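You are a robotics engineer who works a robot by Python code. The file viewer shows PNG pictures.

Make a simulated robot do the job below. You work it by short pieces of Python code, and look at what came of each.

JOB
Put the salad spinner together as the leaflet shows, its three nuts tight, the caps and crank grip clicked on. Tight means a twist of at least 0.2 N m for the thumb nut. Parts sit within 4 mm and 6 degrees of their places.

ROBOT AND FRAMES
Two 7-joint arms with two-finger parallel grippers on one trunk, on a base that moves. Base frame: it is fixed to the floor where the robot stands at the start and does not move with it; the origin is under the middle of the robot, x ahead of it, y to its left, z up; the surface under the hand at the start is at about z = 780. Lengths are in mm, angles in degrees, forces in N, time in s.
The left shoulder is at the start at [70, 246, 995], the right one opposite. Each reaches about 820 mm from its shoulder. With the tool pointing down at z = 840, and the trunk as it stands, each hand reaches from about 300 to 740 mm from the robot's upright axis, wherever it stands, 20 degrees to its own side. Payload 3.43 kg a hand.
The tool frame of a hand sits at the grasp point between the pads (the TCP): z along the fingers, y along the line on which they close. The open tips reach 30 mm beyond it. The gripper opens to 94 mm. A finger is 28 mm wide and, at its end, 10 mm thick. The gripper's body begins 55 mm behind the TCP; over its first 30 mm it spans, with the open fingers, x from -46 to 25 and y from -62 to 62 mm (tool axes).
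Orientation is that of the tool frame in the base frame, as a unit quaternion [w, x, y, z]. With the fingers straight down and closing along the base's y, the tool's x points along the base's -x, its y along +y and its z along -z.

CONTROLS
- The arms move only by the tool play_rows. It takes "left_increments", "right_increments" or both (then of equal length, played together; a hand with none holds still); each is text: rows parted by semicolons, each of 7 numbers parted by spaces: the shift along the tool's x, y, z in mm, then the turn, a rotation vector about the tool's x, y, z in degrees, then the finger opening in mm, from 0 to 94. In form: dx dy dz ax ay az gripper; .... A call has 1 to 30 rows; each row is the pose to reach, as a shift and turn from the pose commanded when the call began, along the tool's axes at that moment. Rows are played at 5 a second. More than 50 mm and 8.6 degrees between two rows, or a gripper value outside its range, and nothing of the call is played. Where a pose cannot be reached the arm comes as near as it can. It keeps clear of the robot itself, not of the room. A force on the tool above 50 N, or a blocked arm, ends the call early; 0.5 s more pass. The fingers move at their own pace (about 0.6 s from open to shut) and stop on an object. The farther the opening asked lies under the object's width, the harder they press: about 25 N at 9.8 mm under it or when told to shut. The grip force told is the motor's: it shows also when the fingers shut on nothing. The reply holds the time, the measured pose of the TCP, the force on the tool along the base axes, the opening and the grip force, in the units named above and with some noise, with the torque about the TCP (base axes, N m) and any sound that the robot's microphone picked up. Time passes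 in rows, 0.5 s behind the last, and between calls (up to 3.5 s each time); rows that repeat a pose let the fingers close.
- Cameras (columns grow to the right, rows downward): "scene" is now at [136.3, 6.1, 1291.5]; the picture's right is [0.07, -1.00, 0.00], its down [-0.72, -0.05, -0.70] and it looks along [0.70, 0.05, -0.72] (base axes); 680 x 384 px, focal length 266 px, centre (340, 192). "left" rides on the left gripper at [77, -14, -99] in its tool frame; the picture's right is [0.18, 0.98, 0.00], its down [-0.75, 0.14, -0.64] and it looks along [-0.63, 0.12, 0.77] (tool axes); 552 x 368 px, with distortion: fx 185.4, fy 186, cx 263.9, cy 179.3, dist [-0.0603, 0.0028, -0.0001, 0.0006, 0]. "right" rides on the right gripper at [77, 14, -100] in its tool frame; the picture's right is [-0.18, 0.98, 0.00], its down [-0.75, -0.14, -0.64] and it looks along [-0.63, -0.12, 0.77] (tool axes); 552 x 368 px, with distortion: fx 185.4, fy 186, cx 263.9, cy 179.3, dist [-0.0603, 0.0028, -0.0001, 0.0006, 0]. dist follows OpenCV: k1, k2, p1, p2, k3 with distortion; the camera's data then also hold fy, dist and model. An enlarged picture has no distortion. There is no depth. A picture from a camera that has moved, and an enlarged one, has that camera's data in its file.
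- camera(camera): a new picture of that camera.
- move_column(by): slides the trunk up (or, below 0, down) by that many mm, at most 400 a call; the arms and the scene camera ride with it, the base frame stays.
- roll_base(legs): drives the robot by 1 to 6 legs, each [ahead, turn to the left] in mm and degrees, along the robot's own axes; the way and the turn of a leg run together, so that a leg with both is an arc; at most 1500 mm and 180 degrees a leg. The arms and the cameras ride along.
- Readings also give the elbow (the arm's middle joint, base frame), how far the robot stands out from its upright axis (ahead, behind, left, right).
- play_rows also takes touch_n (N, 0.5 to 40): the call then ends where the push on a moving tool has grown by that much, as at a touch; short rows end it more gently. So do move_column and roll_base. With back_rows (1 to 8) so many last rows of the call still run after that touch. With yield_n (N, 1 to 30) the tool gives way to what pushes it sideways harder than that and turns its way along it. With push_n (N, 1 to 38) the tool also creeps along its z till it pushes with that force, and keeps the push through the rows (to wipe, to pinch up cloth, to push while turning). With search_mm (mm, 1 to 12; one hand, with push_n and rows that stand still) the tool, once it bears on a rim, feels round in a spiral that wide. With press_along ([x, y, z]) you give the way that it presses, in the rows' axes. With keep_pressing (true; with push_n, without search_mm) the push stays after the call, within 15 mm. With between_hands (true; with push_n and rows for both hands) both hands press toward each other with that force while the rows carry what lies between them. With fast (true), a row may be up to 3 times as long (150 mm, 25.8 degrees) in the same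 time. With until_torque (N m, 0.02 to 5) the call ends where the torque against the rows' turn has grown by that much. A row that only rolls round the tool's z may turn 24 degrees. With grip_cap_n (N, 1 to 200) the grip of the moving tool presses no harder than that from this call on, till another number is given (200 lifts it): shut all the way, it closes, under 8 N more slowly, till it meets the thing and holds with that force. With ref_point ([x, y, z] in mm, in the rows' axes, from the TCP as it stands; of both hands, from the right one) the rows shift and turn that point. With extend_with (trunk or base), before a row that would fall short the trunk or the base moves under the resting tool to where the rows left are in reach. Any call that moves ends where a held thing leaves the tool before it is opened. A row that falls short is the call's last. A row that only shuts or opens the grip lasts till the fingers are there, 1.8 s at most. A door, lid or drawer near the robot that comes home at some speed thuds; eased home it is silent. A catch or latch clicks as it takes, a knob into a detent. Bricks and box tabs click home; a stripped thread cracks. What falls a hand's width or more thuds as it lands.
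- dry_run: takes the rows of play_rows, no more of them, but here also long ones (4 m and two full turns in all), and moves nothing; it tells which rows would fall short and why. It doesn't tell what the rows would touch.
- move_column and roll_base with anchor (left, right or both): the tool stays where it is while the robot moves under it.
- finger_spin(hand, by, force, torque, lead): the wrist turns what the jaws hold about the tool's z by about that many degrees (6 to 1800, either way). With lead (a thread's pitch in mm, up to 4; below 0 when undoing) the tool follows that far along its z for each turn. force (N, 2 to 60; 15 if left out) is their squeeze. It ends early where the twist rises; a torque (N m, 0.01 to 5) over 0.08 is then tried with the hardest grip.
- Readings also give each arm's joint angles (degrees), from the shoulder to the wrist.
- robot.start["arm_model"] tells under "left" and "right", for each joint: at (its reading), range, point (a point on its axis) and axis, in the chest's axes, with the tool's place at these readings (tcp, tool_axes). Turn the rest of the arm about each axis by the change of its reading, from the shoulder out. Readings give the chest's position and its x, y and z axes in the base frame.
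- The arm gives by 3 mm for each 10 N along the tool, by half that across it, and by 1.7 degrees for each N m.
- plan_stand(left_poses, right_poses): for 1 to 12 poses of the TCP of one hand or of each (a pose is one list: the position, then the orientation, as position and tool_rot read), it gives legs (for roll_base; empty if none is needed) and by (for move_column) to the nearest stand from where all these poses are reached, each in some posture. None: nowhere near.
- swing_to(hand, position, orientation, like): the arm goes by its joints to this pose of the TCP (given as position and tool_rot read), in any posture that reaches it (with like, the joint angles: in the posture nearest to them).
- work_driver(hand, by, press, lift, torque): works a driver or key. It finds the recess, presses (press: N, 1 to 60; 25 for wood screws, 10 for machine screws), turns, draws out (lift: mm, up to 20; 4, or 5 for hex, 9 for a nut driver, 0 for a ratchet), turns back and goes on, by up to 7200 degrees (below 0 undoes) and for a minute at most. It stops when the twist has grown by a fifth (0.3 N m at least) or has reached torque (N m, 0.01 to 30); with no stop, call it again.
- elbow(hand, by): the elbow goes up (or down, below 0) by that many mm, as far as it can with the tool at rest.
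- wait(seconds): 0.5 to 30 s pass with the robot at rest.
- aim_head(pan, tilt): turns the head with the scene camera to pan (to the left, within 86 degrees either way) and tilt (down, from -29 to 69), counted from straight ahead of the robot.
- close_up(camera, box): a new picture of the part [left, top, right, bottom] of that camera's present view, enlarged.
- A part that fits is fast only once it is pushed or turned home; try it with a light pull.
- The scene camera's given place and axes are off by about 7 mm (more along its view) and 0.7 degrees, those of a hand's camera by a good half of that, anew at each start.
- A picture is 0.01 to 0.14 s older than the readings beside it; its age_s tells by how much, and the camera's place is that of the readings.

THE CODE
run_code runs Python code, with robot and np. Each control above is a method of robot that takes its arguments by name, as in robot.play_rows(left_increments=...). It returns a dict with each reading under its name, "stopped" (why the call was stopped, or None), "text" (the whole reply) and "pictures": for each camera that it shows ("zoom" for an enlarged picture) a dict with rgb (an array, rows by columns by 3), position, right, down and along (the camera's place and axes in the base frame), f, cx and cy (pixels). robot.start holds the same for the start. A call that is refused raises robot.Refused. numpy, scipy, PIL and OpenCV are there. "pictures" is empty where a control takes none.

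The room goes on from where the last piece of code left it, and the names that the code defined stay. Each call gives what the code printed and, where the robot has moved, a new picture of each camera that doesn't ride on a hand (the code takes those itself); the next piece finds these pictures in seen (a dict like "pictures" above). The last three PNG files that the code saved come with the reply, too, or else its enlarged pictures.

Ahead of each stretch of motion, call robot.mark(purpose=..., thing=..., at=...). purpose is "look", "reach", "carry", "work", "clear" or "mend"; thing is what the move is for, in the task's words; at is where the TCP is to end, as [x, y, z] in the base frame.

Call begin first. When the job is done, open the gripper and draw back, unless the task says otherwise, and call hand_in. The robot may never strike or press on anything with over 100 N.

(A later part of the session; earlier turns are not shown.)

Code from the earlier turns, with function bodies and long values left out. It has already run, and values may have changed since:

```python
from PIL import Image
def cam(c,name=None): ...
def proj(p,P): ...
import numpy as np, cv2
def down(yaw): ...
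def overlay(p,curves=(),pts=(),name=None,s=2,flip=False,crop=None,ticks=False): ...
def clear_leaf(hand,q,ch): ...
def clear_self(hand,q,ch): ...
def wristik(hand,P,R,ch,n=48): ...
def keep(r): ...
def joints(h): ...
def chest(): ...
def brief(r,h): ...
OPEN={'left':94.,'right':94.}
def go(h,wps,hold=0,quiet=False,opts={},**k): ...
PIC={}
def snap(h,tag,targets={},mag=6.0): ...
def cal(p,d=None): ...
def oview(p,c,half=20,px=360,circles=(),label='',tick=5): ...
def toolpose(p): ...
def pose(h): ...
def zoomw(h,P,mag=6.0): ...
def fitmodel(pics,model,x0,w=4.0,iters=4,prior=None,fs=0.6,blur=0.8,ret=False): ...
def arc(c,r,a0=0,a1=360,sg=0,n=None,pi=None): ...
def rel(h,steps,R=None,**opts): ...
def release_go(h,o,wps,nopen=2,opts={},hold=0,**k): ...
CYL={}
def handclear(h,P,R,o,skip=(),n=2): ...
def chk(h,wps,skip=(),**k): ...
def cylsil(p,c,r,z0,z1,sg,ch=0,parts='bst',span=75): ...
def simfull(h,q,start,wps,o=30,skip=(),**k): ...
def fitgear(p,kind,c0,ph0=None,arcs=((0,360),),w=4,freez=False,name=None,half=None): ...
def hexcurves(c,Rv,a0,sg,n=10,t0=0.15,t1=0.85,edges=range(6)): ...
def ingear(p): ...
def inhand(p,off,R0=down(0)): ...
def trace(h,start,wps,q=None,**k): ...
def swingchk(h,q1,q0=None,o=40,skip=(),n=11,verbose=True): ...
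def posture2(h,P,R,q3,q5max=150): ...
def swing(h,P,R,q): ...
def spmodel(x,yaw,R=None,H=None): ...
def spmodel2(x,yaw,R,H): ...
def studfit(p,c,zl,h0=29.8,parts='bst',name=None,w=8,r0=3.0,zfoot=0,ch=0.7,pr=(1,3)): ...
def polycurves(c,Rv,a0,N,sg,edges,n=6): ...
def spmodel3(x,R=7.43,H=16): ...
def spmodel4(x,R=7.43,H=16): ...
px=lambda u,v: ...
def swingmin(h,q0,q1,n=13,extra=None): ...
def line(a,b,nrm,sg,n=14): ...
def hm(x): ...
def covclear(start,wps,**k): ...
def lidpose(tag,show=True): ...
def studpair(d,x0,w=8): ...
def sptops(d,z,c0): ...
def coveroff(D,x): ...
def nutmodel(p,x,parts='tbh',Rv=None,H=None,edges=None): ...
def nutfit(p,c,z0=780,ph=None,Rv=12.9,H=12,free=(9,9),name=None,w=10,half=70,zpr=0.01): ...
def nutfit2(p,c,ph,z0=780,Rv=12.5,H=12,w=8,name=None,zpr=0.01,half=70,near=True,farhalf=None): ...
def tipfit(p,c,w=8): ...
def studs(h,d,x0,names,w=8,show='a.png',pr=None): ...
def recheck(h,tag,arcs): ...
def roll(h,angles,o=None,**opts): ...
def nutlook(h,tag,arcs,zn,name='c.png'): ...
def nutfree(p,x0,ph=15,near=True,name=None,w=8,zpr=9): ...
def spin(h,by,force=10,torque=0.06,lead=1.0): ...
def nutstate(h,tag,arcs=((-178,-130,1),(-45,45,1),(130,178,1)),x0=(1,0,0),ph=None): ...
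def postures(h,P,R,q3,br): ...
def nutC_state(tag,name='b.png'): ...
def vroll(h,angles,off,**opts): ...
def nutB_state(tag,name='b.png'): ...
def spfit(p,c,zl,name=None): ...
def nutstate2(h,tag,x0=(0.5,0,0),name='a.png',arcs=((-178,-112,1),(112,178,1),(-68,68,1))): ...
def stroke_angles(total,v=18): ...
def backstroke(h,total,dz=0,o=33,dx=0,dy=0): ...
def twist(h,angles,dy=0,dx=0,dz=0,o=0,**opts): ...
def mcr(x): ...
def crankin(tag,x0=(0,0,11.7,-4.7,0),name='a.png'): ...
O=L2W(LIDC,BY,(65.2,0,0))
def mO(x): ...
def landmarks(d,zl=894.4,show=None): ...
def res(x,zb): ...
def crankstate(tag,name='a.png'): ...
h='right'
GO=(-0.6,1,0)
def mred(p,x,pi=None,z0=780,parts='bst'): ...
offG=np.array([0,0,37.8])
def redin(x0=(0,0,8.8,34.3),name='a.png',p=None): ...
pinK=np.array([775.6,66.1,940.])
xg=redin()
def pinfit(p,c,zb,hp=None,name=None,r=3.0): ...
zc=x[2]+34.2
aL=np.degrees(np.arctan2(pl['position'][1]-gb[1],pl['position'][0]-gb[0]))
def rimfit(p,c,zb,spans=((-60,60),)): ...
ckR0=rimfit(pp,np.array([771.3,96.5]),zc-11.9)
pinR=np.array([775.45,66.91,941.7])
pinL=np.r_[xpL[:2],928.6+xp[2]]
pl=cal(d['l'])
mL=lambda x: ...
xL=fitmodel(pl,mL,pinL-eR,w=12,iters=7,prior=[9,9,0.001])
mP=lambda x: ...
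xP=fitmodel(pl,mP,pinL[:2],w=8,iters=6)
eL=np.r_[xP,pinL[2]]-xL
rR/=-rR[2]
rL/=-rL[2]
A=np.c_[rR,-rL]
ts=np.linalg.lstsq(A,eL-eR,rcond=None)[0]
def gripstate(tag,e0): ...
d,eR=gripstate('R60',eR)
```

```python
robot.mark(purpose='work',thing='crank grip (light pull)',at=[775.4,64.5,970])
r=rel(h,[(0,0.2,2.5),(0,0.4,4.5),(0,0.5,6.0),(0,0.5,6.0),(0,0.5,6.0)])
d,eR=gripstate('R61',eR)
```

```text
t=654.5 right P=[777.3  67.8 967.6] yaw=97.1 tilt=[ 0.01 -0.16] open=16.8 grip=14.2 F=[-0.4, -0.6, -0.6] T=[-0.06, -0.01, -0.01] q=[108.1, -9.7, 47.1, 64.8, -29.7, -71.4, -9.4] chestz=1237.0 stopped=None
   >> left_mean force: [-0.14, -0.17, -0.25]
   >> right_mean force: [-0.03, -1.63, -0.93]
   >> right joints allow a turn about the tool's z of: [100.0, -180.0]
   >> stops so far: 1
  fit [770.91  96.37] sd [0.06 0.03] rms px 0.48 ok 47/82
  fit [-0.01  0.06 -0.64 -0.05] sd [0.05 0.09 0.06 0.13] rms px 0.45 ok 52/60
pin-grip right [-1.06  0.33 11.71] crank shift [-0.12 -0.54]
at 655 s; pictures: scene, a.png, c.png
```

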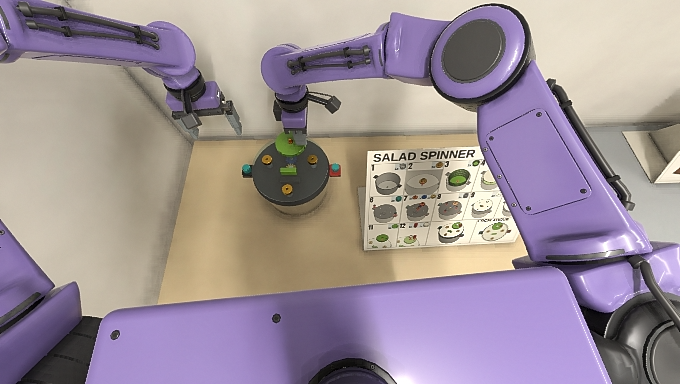

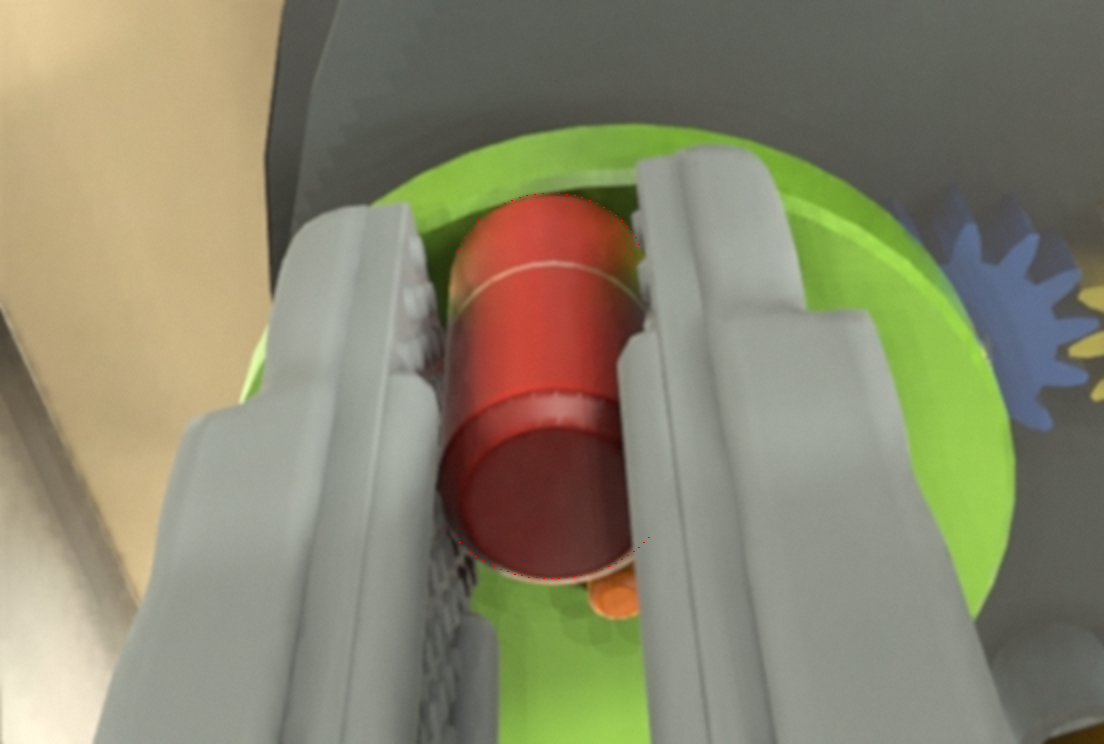

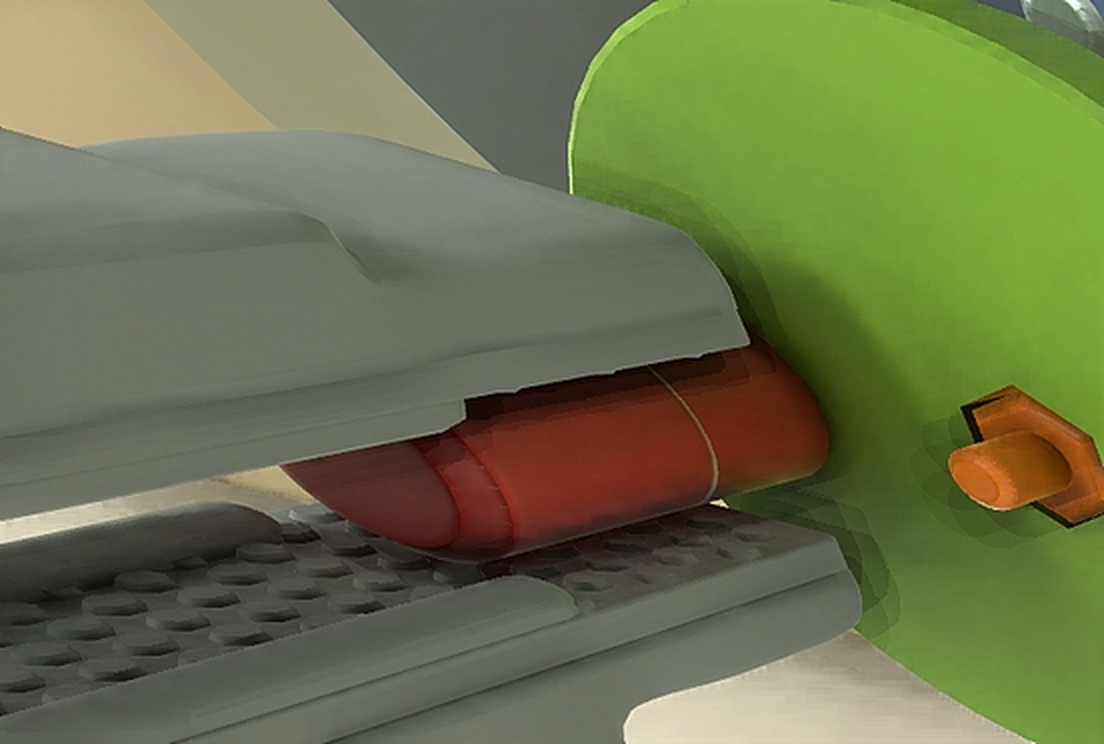

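```python
r=rel(h,[(0,0,1.6),(0,0,1.6),(0,0,1.6)])
d,eR=gripstate('R62',eR)
```

```text
t=655.2 right P=[776.1  67.1 969.7] yaw=97.0 tilt=[ 0. -0.] open=16.8 grip=14.9 F=[1.0, 0.8, -0.4] T=[-0.07, 0.02, -0.02] q=[108.3, -9.5, 47.2, 65.0, -29.6, -71.4, -9.4] chestz=1237.1 stopped=None
   >> left_mean force: [0.4, -0.13, -0.04]
   >> right_mean force: [-0.17, -0.48, -0.7]
   >> right joints allow a turn about the tool's z of: [100.0, -180.0]
   >> stops so far: 1
  fit [771.06  98.37] sd [0.08 0.04] rms px 0.57 ok 38/82
  fit [-0.02  0.03 -0.63 -0.02] sd [0.06 0.09 0.07 0.15] rms px 0.50 ok 50/60
pin-grip right [-1.02  1.09  9.92] crank shift [0.03 1.47]
at 655 s; pictures: scene, a.png, c.png
```

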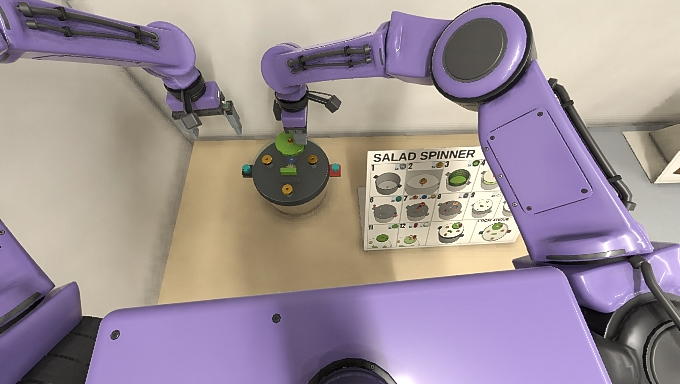

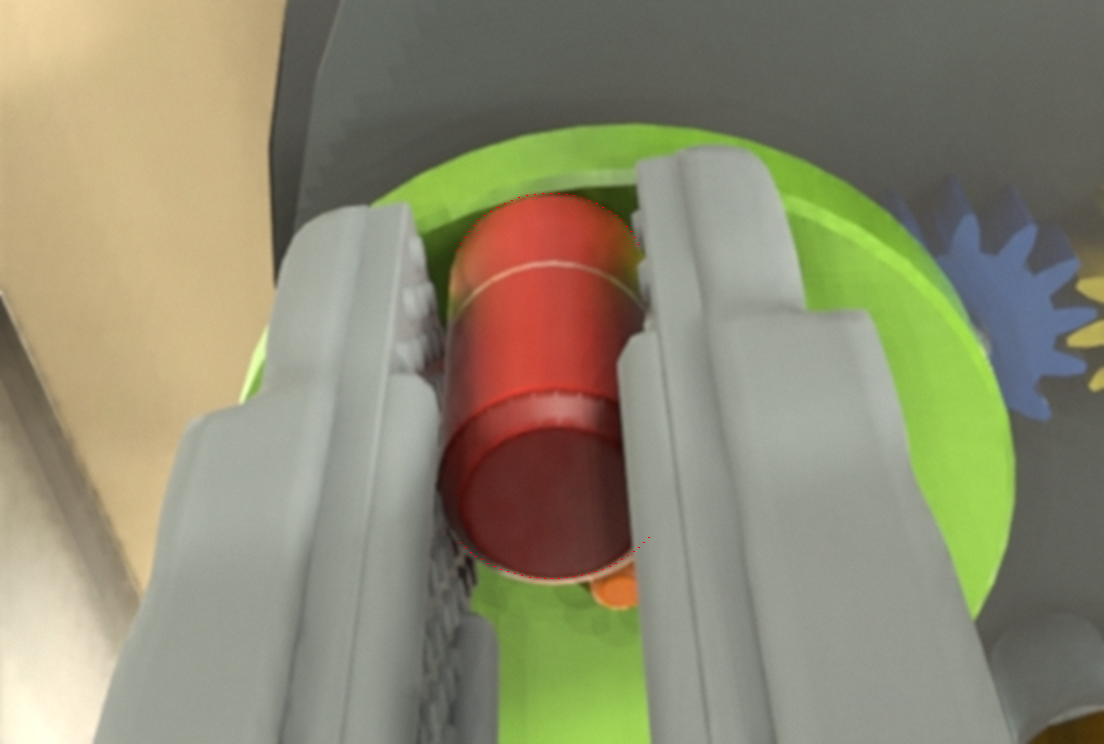

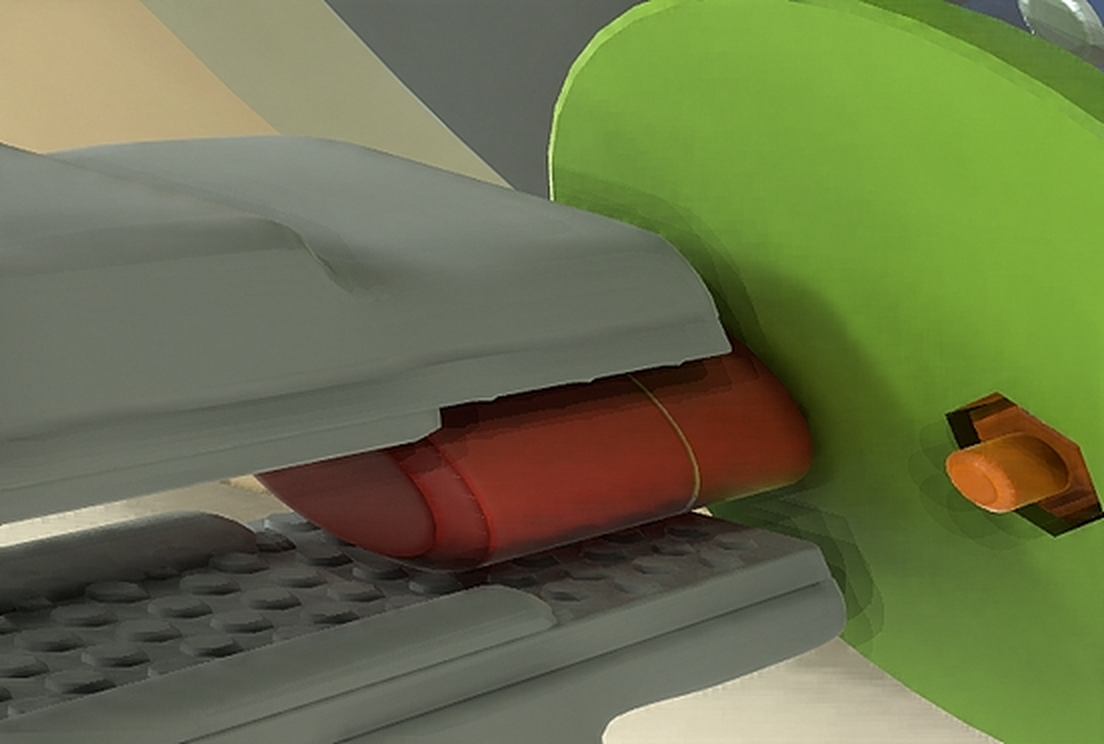

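```python
wc=np.array([460,-335.]); h='right'
for yaw in (-90,-45,0,45,90):
  for tl in (0,):
    R=down(yaw); P=np.array([*wc,813.5]); print(yaw,handclear(h,P,R,34,(),n=1))
    for q in wristik(h,P,R,chest(),n=12):
        if q[5]<=0: print('     ',q.round(),'own',clear_self(h,q,chest()),clear_leaf(h,q,chest()))
```

```text
-90 ([(87.5, 'table')], [(77.6, 'leaflet')])
-45 ([(87.5, 'table')], [(76.6, 'leaflet')])
0 ([(87.5, 'table')], [(89.9, 'leaflet')])
45 ([(87.5, 'table')], [(79.6, 'leaflet')])
90 ([(87.5, 'table')], [(77.6, 'leaflet')])
at 655 s; pictures: none, as the robot has not moved
```

```python
_chest=chest; CHO=[None]
def chest():
    return CHO[0] if CHO[0] is not None else _chest()
Rc0,tc0=_chest(); hd=np.array([np.cos(np.radians(11.5)),np.sin(np.radians(11.5)),0])
CYL['red']=(775.6,66.5,9,929,964)
P0,R0=pose(h)
wps=[(P0+[0,0,42],down(97),30),((745,55,1035),down(80),34)]
qa=trace(h,(P0,R0),wps)
for back in (150,190):
    CHO[0]=(Rc0,tc0-back*hd); print('back',back)
    for z in (900,813.5):
      for yaw in (0,40,80):
        R=down(yaw); P=np.array([*wc,z]); print(' z',z,'yaw',yaw)
        for q in wristik(h,P,R,chest(),n=12):
            if q[5]<=0 and -25<q[2]<65: print('     ',q.round(),'own',clear_self(h,q,chest()),clear_leaf(h,q,chest()))
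CHO[0]=None
```

```text
[776.  67. 983.] [110.  -9.  48.  65. -29. -73.  -9.] 241 (86, 'cam') 60 0.0
    [ 774.   66. 1007.] [113.  -8.  49.  67. -27. -75.  -8.] 237 (95, 'cam') 63 0.0
    [ 766.   63. 1018.] [116.  -8.  49.  70. -25. -74.  -3.] 232 (93, 'cam') 70 0.0
    [ 756.   59. 1026.] [119.  -7.  48.  74. -24. -73.   3.] 224 (90, 'cam') 81 0.0
    [ 749.   56. 1032.] [121.  -7.  48.  76. -23. -72.   7.] 219 (90, 'cam') 89 0.0
    [ 745.   55. 1035.] [122.  -7.  47.  78. -22. -71.  10.] 216 (91, 'cam') 93 0.0
back 150
 z 900 yaw 0
      [ 137.   29.    0.  141. -103.  -26.  108.] own 134 (150, 'body')
      [124.  75.  20. 141. -95. -72.  99.] own 134 (150, 'body')
      [105.  82.  40. 141. -94. -80.  98.] own 134 (150, 'body')
      [ 86.  84.  60. 141. -94. -83.  98.] own 134 (150, 'body')
 z 900 yaw 40
      [ 137.   29.    0.  141. -103.  -26.   68.] own 134 (139, 'body')
      [124.  75.  20. 141. -95. -72.  59.] own 134 (139, 'body')
      [105.  82.  40. 141. -94. -80.  58.] own 134 (139, 'body')
      [ 86.  84.  60. 141. -94. -83.  58.] own 134 (139, 'body')
 z 900 yaw 80
      [ 137.   29.    0.  141. -103.  -26.   28.] own 134 (128, 'body')
      [124.  75.  20. 141. -95. -72.  19.] own 134 (128, 'body')
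      [105.  82.  40. 141. -94. -80.  18.] own 134 (128, 'body')
      [ 86.  84.  60. 141. -94. -83.  18.] own 134 (128, 'body')
 z 813.5 yaw 0
      [ 116.   13.    0.  130. -153.  -18.  162.] own 169 (107, 'body')
      [ 107.   56.   20.  130. -112.  -50.  108.] own 171 (107, 'body')
      [  90.   69.   40.  130. -110.  -63.  101.] own 171 (107, 'body')
      [  72.   74.   60.  130. -109.  -70.   99.] own 171 (107, 'body')
 z 813.5 yaw 40
      [ 116.   13.    0.  130. -153.  -18.  122.] own 169 (96, 'body')
      [ 107.   56.   20.  130. -112.  -50.   68.] own 171 (96, 'body')
      [  90.   69.   40.  130. -110.  -63.   61.] own 171 (96, 'body')
      [  72.   74.   60.  130. -109.  -70.   59.] own 171 (96, 'body')
 z 813.5 yaw 80
      [ 116.   13.    0.  130. -153.  -18.   82.] own 169 (86, 'body')
      [ 107.   56.   20.  130. -112.  -50.   28.] own 171 (86, 'body')
      [  90.   69.   40.  130. -110.  -63.   21.] own 171 (86, 'body')
      [  72.   74.   60.  130. -109.  -70.   19.] own 171 (86, 'body')
back 190
 z 900 yaw 0
      [136.  17.   0. 134. -84. -14.  90.] own 159 (150, 'body')
      [126.  63.  20. 134. -89. -62.  95.] own 159 (150, 'body')
      [108.  74.  40. 134. -89. -75.  95.] own 159 (150, 'body')
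      [ 90.  78.  60. 134. -89. -81.  95.] own 159 (150, 'body')
 z 900 yaw 40
      [136.  17.   0. 134. -84. -14.  50.] own 169 (139, 'body')
      [126.  63.  20. 134. -89. -62.  55.] own 169 (139, 'body')
      [108.  74.  40. 134. -89. -75.  55.] own 169 (139, 'body')
      [ 90.  78.  60. 134. -89. -81.  55.] own 169 (139, 'body')
 z 900 yaw 80
      [136.  17.   0. 134. -84. -14.  10.] own 169 (128, 'body')
      [126.  63.  20. 134. -89. -62.  15.] own 169 (128, 'body')
      [108.  74.  40. 134. -89. -75.  15.] own 169 (128, 'body')
      [ 90.  78.  60. 134. -89. -81.  15.] own 169 (128, 'body')
 z 813.5 yaw 0
      [ 117.   10.    0.  123. -145.  -10.  153.] own 192 (107, 'body')
      [ 109.   48.   20.  123. -104.  -44.  102.] own 201 (107, 'body')
      [  94.   63.   40.  123. -103.  -60.   97.] own 201 (107, 'body')
      [  76.   69.   60.  123. -103.  -69.   95.] own 201 (107, 'body')
 z 813.5 yaw 40
      [ 117.   10.    0.  123. -145.  -10.  113.] own 192 (96, 'body')
      [ 109.   48.   20.  123. -104.  -44.   62.] own 201 (96, 'body')
      [  94.   63.   40.  123. -103.  -60.   57.] own 201 (96, 'body')
      [  76.   69.   60.  123. -103.  -69.   55.] own 201 (96, 'body')
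 z 813.5 yaw 80
      [ 117.   10.    0.  123. -145.  -10.   73.] own 192 (86, 'body')
      [ 109.   48.   20.  123. -104.  -44.   22.] own 201 (86, 'body')
      [  94.   63.   40.  123. -103.  -60.   17.] own 201 (86, 'body')
      [  76.   69.   60.  123. -103.  -69.   15.] own 201 (86, 'body')
at 655 s; pictures: none, as the robot has not moved
```

```python
CHO[0]=(Rc0,tc0-190*hd)
CYL['white']=(460,-335,11,780,795)
for yaw,q3 in ((40,10),(60,12)):
    Pw=np.array([452,-332,895.]); q1=postures(h,Pw,down(yaw),q3,-1); print(q1.round()); swingchk(h,q1,qa,o=36,n=9)
    trace(h,(Pw,down(yaw)),[((460,-335,813.5),down(yaw),34)],q=q1)
CHO[0]=None
Image.fromarray(PIC['L18']['white']['rgb']).resize((828,558),Image.LANCZOS).save('a.png')
```

```text
[132.  46.  10. 135. -91. -44.  58.]
   [ 557.   15. 1032.] leaf 125 own 215 wall 285 [-0. -0.] 79 (121.7, 'leaflet') (92.8, 'cover')
   [ 590.  -51. 1015.] leaf 63 own 220 wall 268 [ 4. -4.] 72 (66.7, 'leaflet') (42.9, 'leaflet')
   [ 608. -117.  998.] leaf 32 own 221 wall 264 [ 6. -7.] 66 (30.8, 'leaflet') (2.7, 'leaflet')
   [ 613. -179.  980.] leaf 31 own 222 wall 272 [  8. -10.] 60 (28.5, 'leaflet') (0.2, 'leaflet')
   [ 603. -234.  961.] leaf 38 own 224 wall 291 [  8. -11.] 55 (36.0, 'leaflet') (5.6, 'leaflet')
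   [ 580. -279.  941.] leaf 54 own 226 wall 321 [  7. -10.] 51 (52.2, 'leaflet') (22.2, 'leaflet')
   [ 545. -312.  922.] leaf 78 own 224 wall 359 [ 5. -9.] 47 (76.0, 'leaflet') (47.3, 'leaflet')
   [ 502. -330.  906.] leaf 108 own 195 wall 403 [ 3. -5.] 44 (105.3, 'leaflet') (78.6, 'white')
   [ 452. -332.  895.] leaf 143 own 161 wall 452 [0. 0.] 40 (140.6, 'leaflet') (69.5, 'white')
    [ 454. -333.  880.] [128.  46.  11. 133. -94. -43.  59.] 167 (134, 'body') 450 0.0
    [ 456. -334.  851.] [120.  45.  13. 129. -99. -41.  62.] 180 (118, 'body') 448 0.0
    [ 459. -335.  825.] [ 114.   44.   15.  125. -103.  -40.   64.] 193 (103, 'body') 445 0.0
    [ 460. -335.  814.] [ 111.   43.   16.  123. -105.  -39.   64.] 200 (96, 'body') 444 0.0
[131.  50.  12. 135. -91. -49.  38.]
   [ 557.   15. 1032.] leaf 125 own 215 wall 285 [-0. -0.] 79 (121.7, 'leaflet') (92.8, 'cover')
   [ 590.  -53. 1016.] leaf 62 own 221 wall 267 [ 3. -4.] 75 (65.1, 'leaflet') (41.8, 'leaflet')
   [ 609. -121.  999.] leaf 31 own 222 wall 262 [ 6. -7.] 71 (30.1, 'leaflet') (2.9, 'leaflet')
   [ 613. -184.  981.] leaf 28 own 224 wall 269 [  7. -10.] 67 (27.2, 'leaflet') (0.2, 'leaflet')
   [ 602. -239.  962.] leaf 35 own 227 wall 288 [  7. -11.] 65 (34.0, 'leaflet') (6.1, 'leaflet')
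   [ 578. -284.  942.] leaf 51 own 230 wall 317 [  6. -11.] 63 (49.4, 'leaflet') (22.2, 'leaflet')
   [ 544. -315.  922.] leaf 73 own 226 wall 354 [ 4. -9.] 62 (72.2, 'leaflet') (46.5, 'leaflet')
   [ 501. -331.  906.] leaf 102 own 195 wall 397 [ 2. -5.] 61 (101.4, 'leaflet') (77.5, 'leaflet')
   [ 452. -332.  895.] leaf 136 own 161 wall 444 [0. 0.] 60 (135.8, 'leaflet') (69.5, 'white')
    [ 454. -333.  880.] [127.  50.  13. 133. -94. -47.  39.] 167 (127, 'body') 442 0.0
    [ 456. -334.  851.] [119.  48.  16. 129. -99. -45.  41.] 180 (111, 'body') 440 0.0
    [ 459. -335.  825.] [ 113.   47.   18.  125. -103.  -43.   43.] 193 (96, 'body') 437 0.0
    [ 460. -335.  814.] [ 110.   46.   19.  123. -104.  -42.   43.] 200 (89, 'body') 436 0.0
at 655 s; pictures: a.png
```

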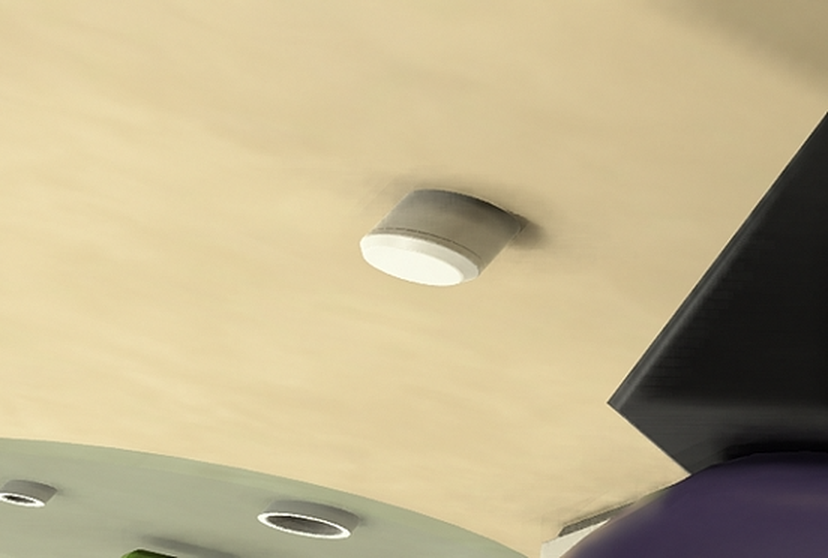

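```python
CHO[0]=(Rc0,tc0-190*hd)
Ps=np.array([745,55,1035.])-190*hd
wq=[((490,-170,970),down(65),36),((456,-333,875),down(50),36)]
qb=trace(h,(Ps,down(80)),wq,q=qa); simfull(h,qa,(Ps,down(80)),wq,o=36,skip=('white',))
qc=trace(h,(wq[-1][0],down(50)),[((460,-335,813.5),down(50),34)],q=qb)
print('back')
wb=[((458,-333,860),down(50),0),((490,-170,960),down(30),0),(np.array([771,96,1010.])-190*hd,down(7),0)]
qd=trace(h,(np.array([460,-335,813.5]),down(50)),wb,q=qc)
CHO[0]=None
```

```text
[ 554.    3. 1030.] [123.  -5.  46.  82. -24. -68.  10.] 212 (118, 'body') 290 0.0
    [ 544.  -24. 1021.] [126.  -2.  45.  90. -26. -63.  12.] 205 (105, 'body') 304 0.0
    [ 532.  -55. 1010.] [129.   1.  42.  98. -29. -58.  14.] 196 (97, 'body') 321 0.0
    [521. -86. 999.] [131.   4.  39. 105. -32. -52.  16.] 187 (97, 'body') 337 0.0
    [ 509. -118.  988.] [134.   7.  35. 112. -36. -47.  17.] 179 (104, 'body') 354 0.0
    [ 498. -149.  977.] [136.   8.  31. 118. -40. -42.  19.] 172 (112, 'body') 370 0.0
    [ 489. -180.  963.] [137.   9.  27. 123. -44. -36.  20.] 168 (118, 'body') 384 0.0
    [ 482. -210.  946.] [138.   9.  21. 126. -49. -30.  22.] 167 (120, 'body') 396 0.0
    [ 475. -240.  929.] [137.   9.  16. 129. -54. -23.  23.] 168 (122, 'body') 408 0.0
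    [ 469. -270.  912.] [136.   7.  10. 131. -60. -15.  24.] 168 (123, 'body') 419 0.0
    [ 463. -300.  894.] [134.   3.   3. 132. -65.  -6.  26.] 166 (124, 'body') 431 0.0
    [ 458. -323.  881.] [131.  -1.  -2. 132. -68.   3.  26.] 169 (126, 'body') 439 0.0
    [ 456. -333.  875.] [130.  -3.  -5. 132. -68.   7.  25.] 171 (126, 'body') 444 0.0
13 {'leaf': (97, 'body'), 'own': 166, 'wall': 290, 'err': 0.0, 'q': array([130.,  -3.,  -5., 132., -68.,   7.,  25.])} body (101.7, 'leaflet', 997) fingers (80.8, 'leaflet', 994)
    [ 457. -333.  863.] [127.  -5.  -6. 131. -67.  10.  24.] 172 (120, 'body') 443 0.0
    [ 458. -334.  842.] [121.  -9.  -7. 128. -65.  14.  23.] 174 (108, 'body') 440 0.0
    [ 459. -335.  822.] [117. -11.  -8. 125. -63.  17.  22.] 177 (97, 'body') 435 0.0
    [ 460. -335.  814.] [115. -12.  -9. 123. -63.  18.  21.] 178 (93, 'body') 433 0.0
back
    [ 459. -334.  829.] [118. -11.  -8. 126. -64.  16.  22.] 176 (101, 'body') 437 0.0
    [ 460. -327.  856.] [125.  -7.  -5. 129. -67.  10.  26.] 174 (113, 'body') 439 0.0
    [ 464. -303.  878.] [130.  -0.   1. 130. -67.  -1.  34.] 172 (118, 'body') 433 0.0
    [ 470. -274.  896.] [133.   4.   8. 130. -62. -11.  39.] 171 (120, 'body') 425 0.0
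    [ 475. -246.  913.] [135.   6.  14. 128. -56. -19.  42.] 165 (122, 'body') 417 0.0
    [ 481. -217.  931.] [136.   7.  19. 126. -49. -25.  45.] 159 (123, 'body') 407 0.0
    [ 487. -189.  948.] [137.   6.  23. 123. -43. -30.  48.] 161 (124, 'body') 397 0.0
    [ 496. -159.  960.] [136.   4.  27. 119. -37. -35.  51.] 168 (121, 'body') 384 0.0
    [ 507. -128.  969.] [135.   2.  30. 113. -32. -39.  54.] 174 (113, 'body') 368 0.0
    [520. -98. 976.] [133.  -1.  33. 106. -27. -44.  57.] 182 (103, 'body') 351 0.0
    [533. -67. 983.] [131.  -4.  34.  99. -23. -48.  60.] 191 (94, 'body') 334 0.0
    [545. -37. 989.] [128.  -8.  36.  91. -19. -53.  63.] 199 (92, 'body') 317 0.0
    [558.  -6. 996.] [125. -11.  37.  82. -15. -59.  66.] 207 (96, 'body') 300 0.0
    [ 571.   24. 1003.] [122. -15.  37.  72. -12. -65.  69.] 214 (106, 'body') 283 0.0
    [ 580.   47. 1008.] [119. -18.  37.  64.  -9. -70.  72.] 219 (117, 'body') 270 0.0
    [ 585.   58. 1010.] [117. -20.  37.  59.  -8. -73.  73.] 221 (123, 'body') 264 0.0
at 655 s; pictures: none, as the robot has not moved
```

```python
CHO[0]=(Rc0,tc0-190*hd)
Rw=down(85); PM=np.array([490,-150,985.])
qa2=trace(h,(P0,R0),[(P0+[0,0,42],down(97),30),((750,58,1030),down(92),36)],q=joints(h)) if False else qa
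qb=trace(h,(Ps,down(80)),[(PM,Rw,36)],q=qa)
Pw=np.array([453,-333,885.]); q1=postures(h,Pw,Rw,11,-1); print(q1.round()); swingchk(h,q1,qb,o=36,n=7)
qc=trace(h,(Pw,Rw),[((460,-335,813.5),Rw,34)],q=q1)
print('back')
qc=trace(h,(np.array([460,-335,813.5]),Rw),[((452,-325,875),Rw,0)],q=qc)
for PM2,q3 in (((480,-130,985),50),((480,-130,985),58)):
    q2_=postures(h,np.array(PM2,float),down(97),q3,-1); print(q2_.round()); swingchk(h,q2_,qc,o=22,n=7)
    qd=trace(h,(np.array(PM2,float),down(97)),[(np.array([771,96,1010.])-190*hd,down(97),0)],q=q2_)
CHO[0]=None
```

```text
[ 553.    3. 1031.] [123.  -5.  47.  82. -24. -68.   9.] 212 (119, 'body') 291 0.0
    [ 542.  -23. 1023.] [126.  -1.  46.  90. -27. -64.   9.] 206 (109, 'body') 305 0.0
    [ 530.  -54. 1014.] [128.   3.  44.  98. -31. -59.   8.] 197 (103, 'body') 322 0.0
    [ 517.  -85. 1004.] [130.   6.  41. 106. -35. -55.   8.] 188 (103, 'body') 339 0.0
    [ 504. -116.  995.] [133.  10.  39. 113. -39. -51.   7.] 180 (109, 'body') 356 0.0
    [ 494. -139.  988.] [134.  12.  36. 118. -43. -48.   7.] 175 (117, 'body') 369 0.0
    [ 490. -150.  985.] [135.  13.  35. 120. -45. -46.   7.] 174 (121, 'body') 375 0.0
[129.  47.  11. 134. -93. -44.  14.]
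   [ 490. -148.  986.] leaf 122 own 173 wall 375 [0. 0.] 85 (125.8, 'leaflet') (103.0, 'leaflet')
   [ 501. -186.  972.] leaf 111 own 184 wall 371 [ 1. -0.] 85 (114.6, 'leaflet') (90.7, 'leaflet')
   [ 505. -223.  956.] leaf 105 own 192 wall 373 [ 2. -1.] 84 (108.4, 'leaflet') (84.0, 'leaflet')
   [ 502. -257.  938.] leaf 104 own 193 wall 381 [ 2. -1.] 84 (107.0, 'leaflet') (82.6, 'leaflet')
   [ 491. -288.  920.] leaf 107 own 184 wall 396 [ 1. -1.] 84 (110.5, 'leaflet') (86.5, 'leaflet')
   [ 475. -313.  902.] leaf 115 own 175 wall 415 [ 1. -1.] 85 (118.4, 'leaflet') (76.7, 'white')
   [ 453. -333.  885.] leaf 126 own 165 wall 438 [0. 0.] 85 (130.4, 'leaflet') (59.5, 'white')
    [ 454. -333.  872.] [126.  46.  12. 132. -96. -44.  15.] 170 (119, 'body') 437 0.0
    [ 457. -334.  846.] [ 119.   45.   14.  128. -100.  -42.   17.] 182 (104, 'body') 435 0.0
    [ 459. -335.  824.] [ 114.   44.   16.  125. -103.  -40.   19.] 194 (91, 'body') 433 0.0
    [ 460. -335.  814.] [ 111.   44.   17.  123. -105.  -39.   19.] 200 (85, 'body') 432 0.0
back
    [ 458. -333.  825.] [ 114.   44.   16.  125. -103.  -40.   19.] 193 (92, 'body') 433 0.0
    [ 456. -330.  847.] [ 119.   44.   15.  129. -100.  -42.   18.] 180 (105, 'body') 435 0.0
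    [ 453. -326.  866.] [123.  45.  14. 131. -97. -43.  17.] 170 (116, 'body') 437 0.0
    [ 452. -325.  875.] [125.  45.  13. 133. -95. -44.  17.] 165 (121, 'body') 438 0.0
[120.  24.  50. 119. -57. -65.  12.]
   [ 446. -327.  873.] leaf 124 own 163 wall 443 [-1. -0.] 85 (128.5, 'leaflet') (47.0, 'white')
   [ 468. -303.  888.] leaf 111 own 171 wall 419 [ 1. -2.] 86 (115.4, 'leaflet') (62.8, 'white')
   [ 485. -274.  904.] leaf 103 own 179 wall 400 [ 2. -2.] 88 (107.3, 'leaflet') (86.5, 'white')
   [ 495. -241.  923.] leaf 101 own 188 wall 387 [ 2. -2.] 90 (104.9, 'leaflet') (85.3, 'leaflet')
   [ 497. -205.  942.] leaf 104 own 196 wall 379 [ 2. -2.] 92 (108.4, 'leaflet') (88.6, 'leaflet')
   [ 492. -168.  963.] leaf 112 own 195 wall 377 [ 1. -1.] 94 (118.0, 'leaflet') (98.9, 'leaflet')
   [ 480. -130.  985.] leaf 127 own 193 wall 382 [0. 0.] 97 (134.5, 'leaflet') (116.6, 'leaflet')
    [ 487. -117.  987.] [119.  22.  51. 116. -56. -65.  12.] 198 (120, 'body') 373 0.0
    [501. -92. 990.] [118.  18.  53. 109. -52. -67.  10.] 206 (111, 'body') 355 0.0
    [518. -62. 994.] [116.  13.  55. 102. -49. -69.   8.] 213 (105, 'body') 335 0.0
    [534. -33. 998.] [113.   8.  57.  93. -45. -72.   6.] 222 (106, 'body') 314 0.0
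    [ 550.   -4. 1002.] [111.   3.  58.  84. -42. -76.   4.] 231 (114, 'body') 294 0.0
    [ 567.   26. 1006.] [108.  -2.  59.  73. -39. -80.   2.] 239 (116, 'cam') 273 0.0
    [ 579.   48. 1009.] [105.  -7.  60.  64. -37. -83.  -0.] 243 (115, 'cam') 258 0.0
    [ 585.   58. 1010.] [104.  -9.  61.  59. -36. -85.  -1.] 244 (116, 'cam') 251 0.0
[112.  29.  58. 119. -61. -74.  18.]
   [ 446. -327.  873.] leaf 124 own 163 wall 443 [-1. -0.] 85 (128.5, 'leaflet') (47.0, 'white')
   [ 467. -301.  886.] leaf 112 own 169 wall 421 [ 1. -2.] 86 (115.8, 'leaflet') (61.1, 'white')
   [ 481. -271.  901.] leaf 104 own 177 wall 403 [ 2. -2.] 88 (108.1, 'leaflet') (84.5, 'white')
   [ 490. -237.  918.] leaf 102 own 185 wall 390 [ 2. -2.] 90 (106.0, 'leaflet') (86.6, 'leaflet')
   [ 493. -202.  938.] leaf 105 own 193 wall 383 [ 2. -2.] 92 (109.6, 'leaflet') (90.0, 'leaflet')
   [ 489. -166.  960.] leaf 113 own 197 wall 380 [ 1. -1.] 94 (118.9, 'leaflet') (100.0, 'leaflet')
   [ 480. -130.  985.] leaf 127 own 197 wall 382 [0. 0.] 97 (134.5, 'leaflet') (116.6, 'leaflet')
    [ 487. -117.  987.] [111.  27.  59. 116. -60. -75.  17.] 204 (120, 'body') 373 0.0
    [501. -92. 990.] [110.  23.  61. 109. -57. -76.  16.] 213 (111, 'body') 355 0.0
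    [518. -62. 994.] [108.  17.  63. 102. -54. -78.  14.] 221 (105, 'body') 335 0.0
    [534. -33. 998.] [106.  12.  64.  93. -51. -80.  12.] 229 (106, 'body') 314 0.0
    [ 550.   -4. 1002.] [105.   7.  66.  84. -48. -83.   9.] 237 (114, 'body') 294 0.0
    [ 567.   26. 1006.] [102.   1.  67.  73. -46. -86.   6.] 244 (116, 'cam') 273 0.0
    [ 579.   48. 1009.] [100.  -4.  68.  64. -44. -89.   4.] 248 (115, 'cam') 258 0.0
    [ 585.   58. 1010.] [ 99.  -7.  68.  59. -43. -90.   3.] 249 (116, 'cam') 251 0.0
at 655 s; pictures: none, as the robot has not moved
```

```python
h='right'
robot.mark(purpose='clear',thing='crank grip',at=[748,58,1032])
rel(h,[(0,0,-2.2)])
P0,R0=pose(h)
wps=[(P0+[0,0,44],down(97),30),((748,58,1032),down(90),36)]
OPEN[h]=30; assert chk(h,wps,skip=('red','crank','orPin','orHex'))
release_go(h,30,wps,nopen=2)
dl=snap('left','L55'); dl['pin']=zoomw('left',O+[0,-10,40],4.5); Image.fromarray(dl['pin']['rgb']).resize((1104,744),Image.LANCZOS).save('c.png')
```

```text
t=655.7 right P=[776.   67.3 969.3] yaw=97.0 tilt=[ 0.09 -0.08] open=16.8 grip=15.2 F=[1.2, -0.4, -0.6] T=[-0.06, -0.05, -0.01] q=[108.3, -9.5, 47.1, 65.1, -29.7, -71.2, -9.3] chestz=1237.1 stopped=None
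   >> right joints allow a turn about the tool's z of: [100.0, -180.0]
   >> stops so far: 1
(4, {'leaf': (84, 'cam'), 'own': 221, 'wall': 62, 'err': 0.0, 'q': array([120.,  -6.,  49.,  76., -25., -73.,   1.])}, 'every row is in reach') ('body', (81.2, 'backwall', 0), 'fingers', (25.1, 'nutB', 0))
t=658.1 right P=[ 747.8   58.2 1030.8] yaw=89.5 tilt=[-0.24  0.41] open=35.9 grip=0.1 F=[-0.6, -0.3, -0.2] T=[0.02, 0.03, 0.04] q=[120.1, -6.3, 48.5, 76.5, -23.9, -71.7, 0.4] chestz=1237.1 stopped=None
   >> right joints allow a turn about the tool's z of: [80.0, -200.0]
   >> stops so far: 1
   leaflet clearance (90, 'cam')
at 658 s; pictures: scene, c.png
```

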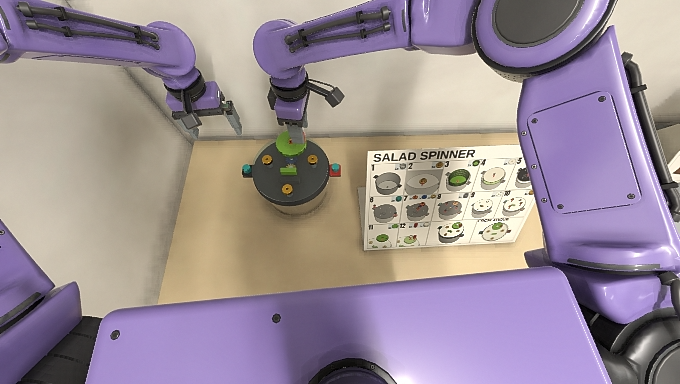

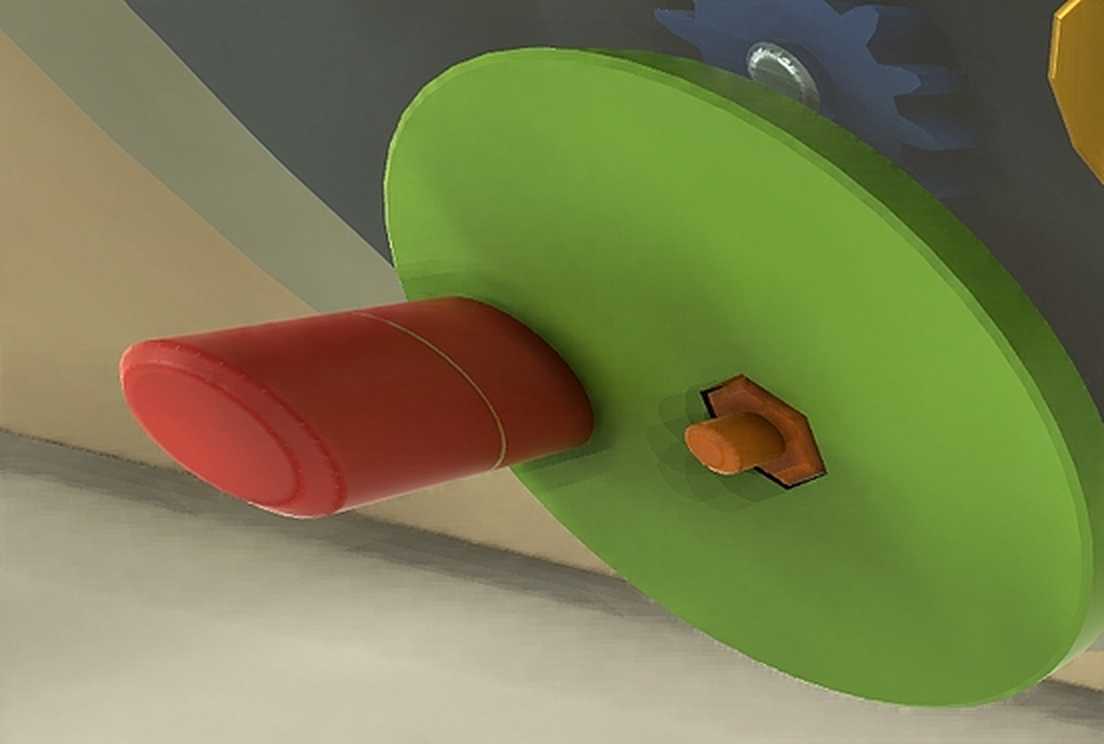

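```python
print([clear_leaf('right',joints('right'),(_chest()[0],_chest()[1]-b*hd)) for b in range(0,200,38)])
robot.mark(purpose='reach',thing='white cap',at=[460,-335,813.5])
r=keep(robot.roll_base(legs=[[-190,0]])); brief(r,'right'); print(r['robot x, y, heading'],r['left_position'])
s=cam('scene'); s['cam']='scene'; print(proj(s,[460,-335,790]))
Image.fromarray(s['rgb']).resize((1360,768),Image.LANCZOS).save('a.png')
```

```text
[(90, 'cam'), (79, 'cam'), (79, 'cam'), (92, 'cam'), (113, 'cam'), (129, 'body')]
t=660.1 right P=[ 556.4   17.4 1032. ] yaw=89.5 tilt=[-0.08  0.41] open=35.9 grip=0.0 F=[-0.2, 0.1, 0.8] T=[0.02, -0.01, -0.02] q=[120.1, -6.3, 48.5, 76.4, -23.9, -71.8, 0.3] chestz=1236.9 stopped=None
   >> stops so far: 1
[77.8, -137.7, 11.4] [552.4, 221.7, 1014.3]
[[425.76 216.12]]
at 660 s; pictures: scene, a.png
```

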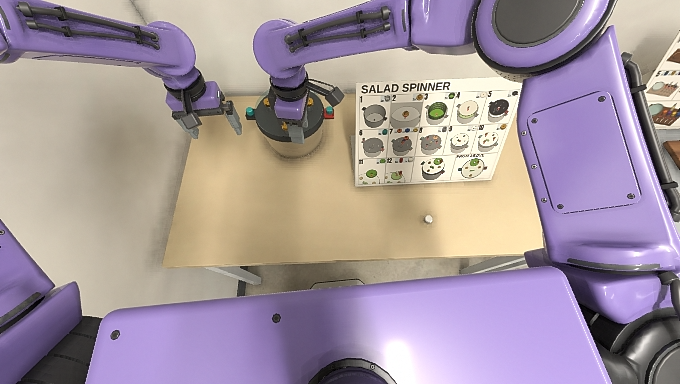

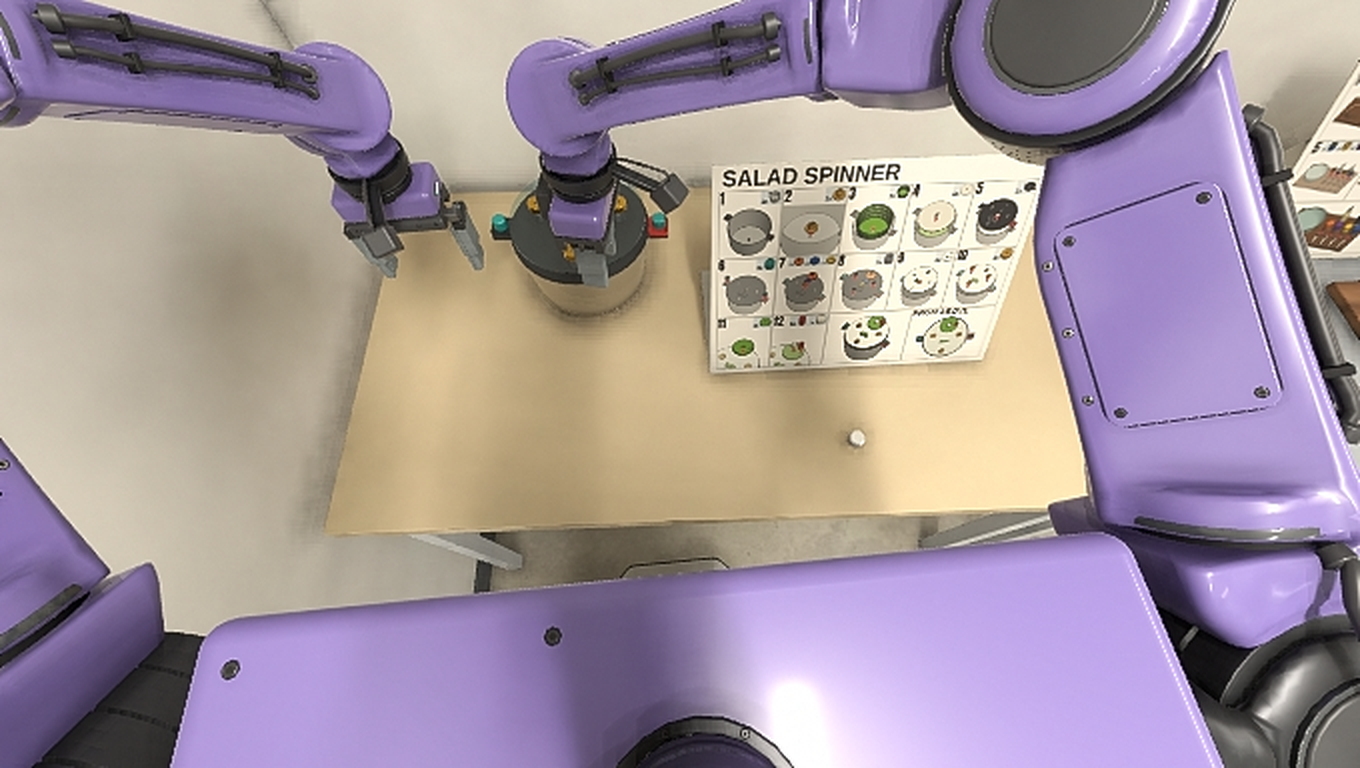

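```python
p=zoomw('scene',[455,-335,788],6); pc=cal(p)
Image.fromarray(np.hstack([oview(pc,np.array([455,-335,z]),25,500,label=str(z)) for z in (780,794)])).save('a.png')
P0,R0=pose(h)
wq=[(PM,Rw,36)]
print(chk(h,wq)); qb=trace(h,(P0,R0),wq)
```

```text
(7, {'leaf': (104, 'body'), 'own': 175, 'wall': 291, 'err': 0.0, 'q': array([135.,  12.,  34., 119., -43., -46.,   5.])}, 'every row is in reach') ('body', (106.5, 'leaflet', 2), 'fingers', (87.3, 'leaflet', 3))
True
    [ 552.    6. 1029.] [122.  -4.  48.  81. -25. -69.   1.] 217 (124, 'body') 291 0.0
    [ 541.  -21. 1022.] [124.  -1.  46.  89. -28. -65.   2.] 209 (112, 'body') 305 0.0
    [ 529.  -53. 1013.] [127.   3.  44.  97. -31. -60.   3.] 200 (105, 'body') 322 0.0
    [ 516.  -84. 1004.] [130.   6.  42. 105. -35. -55.   4.] 191 (104, 'body') 339 0.0
    [ 504. -115.  995.] [132.   9.  38. 112. -39. -51.   4.] 183 (109, 'body') 356 0.0
    [ 494. -139.  988.] [134.  11.  36. 117. -42. -48.   5.] 177 (117, 'body') 369 0.0
    [ 490. -150.  985.] [135.  12.  34. 119. -43. -46.   5.] 175 (121, 'body') 375 0.0
at 660 s; pictures: scene, a.png
```

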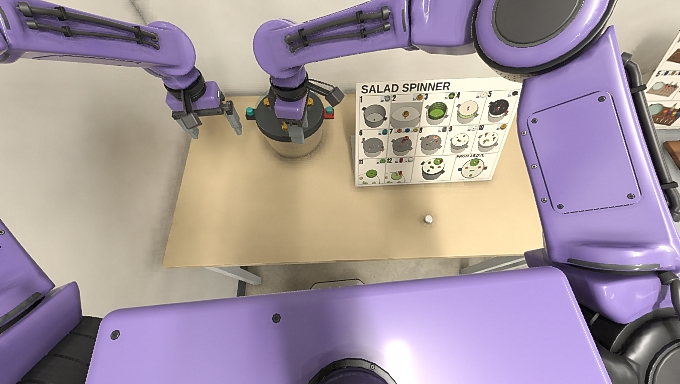

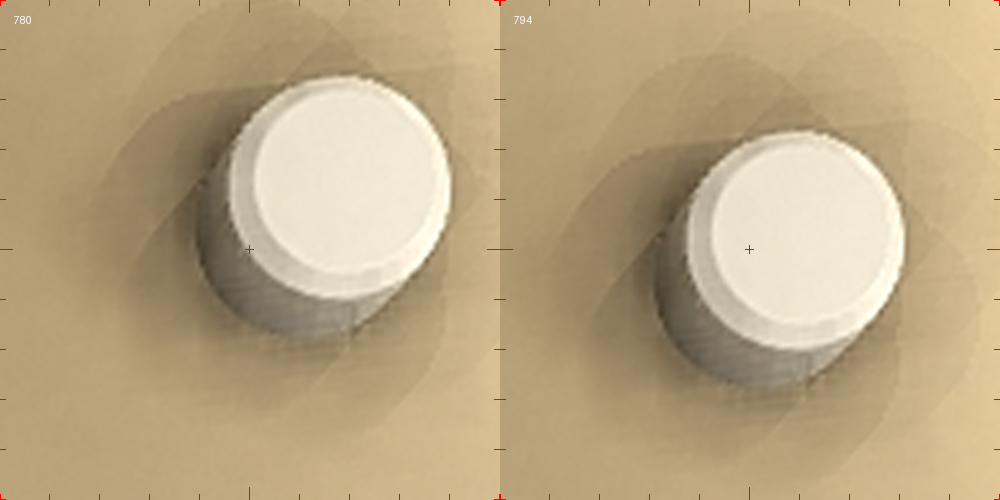

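```python
wc=np.array([457,-340.6]); CYL['white']=(*wc,11,780,793)
go(h,wq)
Pw=np.array([455,-340,868.]); q1=postures(h,Pw,Rw,12.5,-1); m=swingmin(h,joints(h),q1); print(q1.round(),m)
assert m['leaf']>60 and m['zmin']>860
swing(h,Pw,Rw,q1)
d=snap(h,'R63'); d['cap']=zoomw(h,(*wc,786),6)
Image.fromarray(d['base']['rgb']).resize((1104,736),Image.LANCZOS).save('b.png')
Image.fromarray(d['cap']['rgb']).resize((1104,744),Image.LANCZOS).save('c.png')
```

```text
t=661.9 right P=[ 492.2 -151.5  984.3] yaw=85.0 tilt=[0.01 0.16] open=35.9 grip=0.0 F=[-0.3, 0.1, -0.2] T=[-0.02, 0.03, 0.05] q=[135.2, 12.3, 33.9, 119.1, -43.3, -45.6, 4.8] chestz=1237.5 stopped=None
   >> right joints allow a turn about the tool's z of: [150.0, -200.0]
   >> stops so far: 1
   leaflet clearance (120, 'body')
[125.  49.  12. 131. -95. -45.  13.] {'leaf': 82, 'wall': 369, 'own': 174, 'tilt': 2, 'zmin': 868, 'ex': 999}
t=663.8 right P=[ 456.3 -340.5  867.9] yaw=84.8 tilt=[-0.08  0.08] open=35.9 grip=0.0 F=[0.1, -0.1, 0.9] T=[0.01, 0.0, -0.02] q=[124.9, 47.7, 11.9, 130.9, -95.5, -43.5, 13.0] chestz=1237.6 stopped=None
   >> stops so far: 1
   wall 438 leaf (117, 'body')
at 664 s; pictures: scene, b.png, c.png
```

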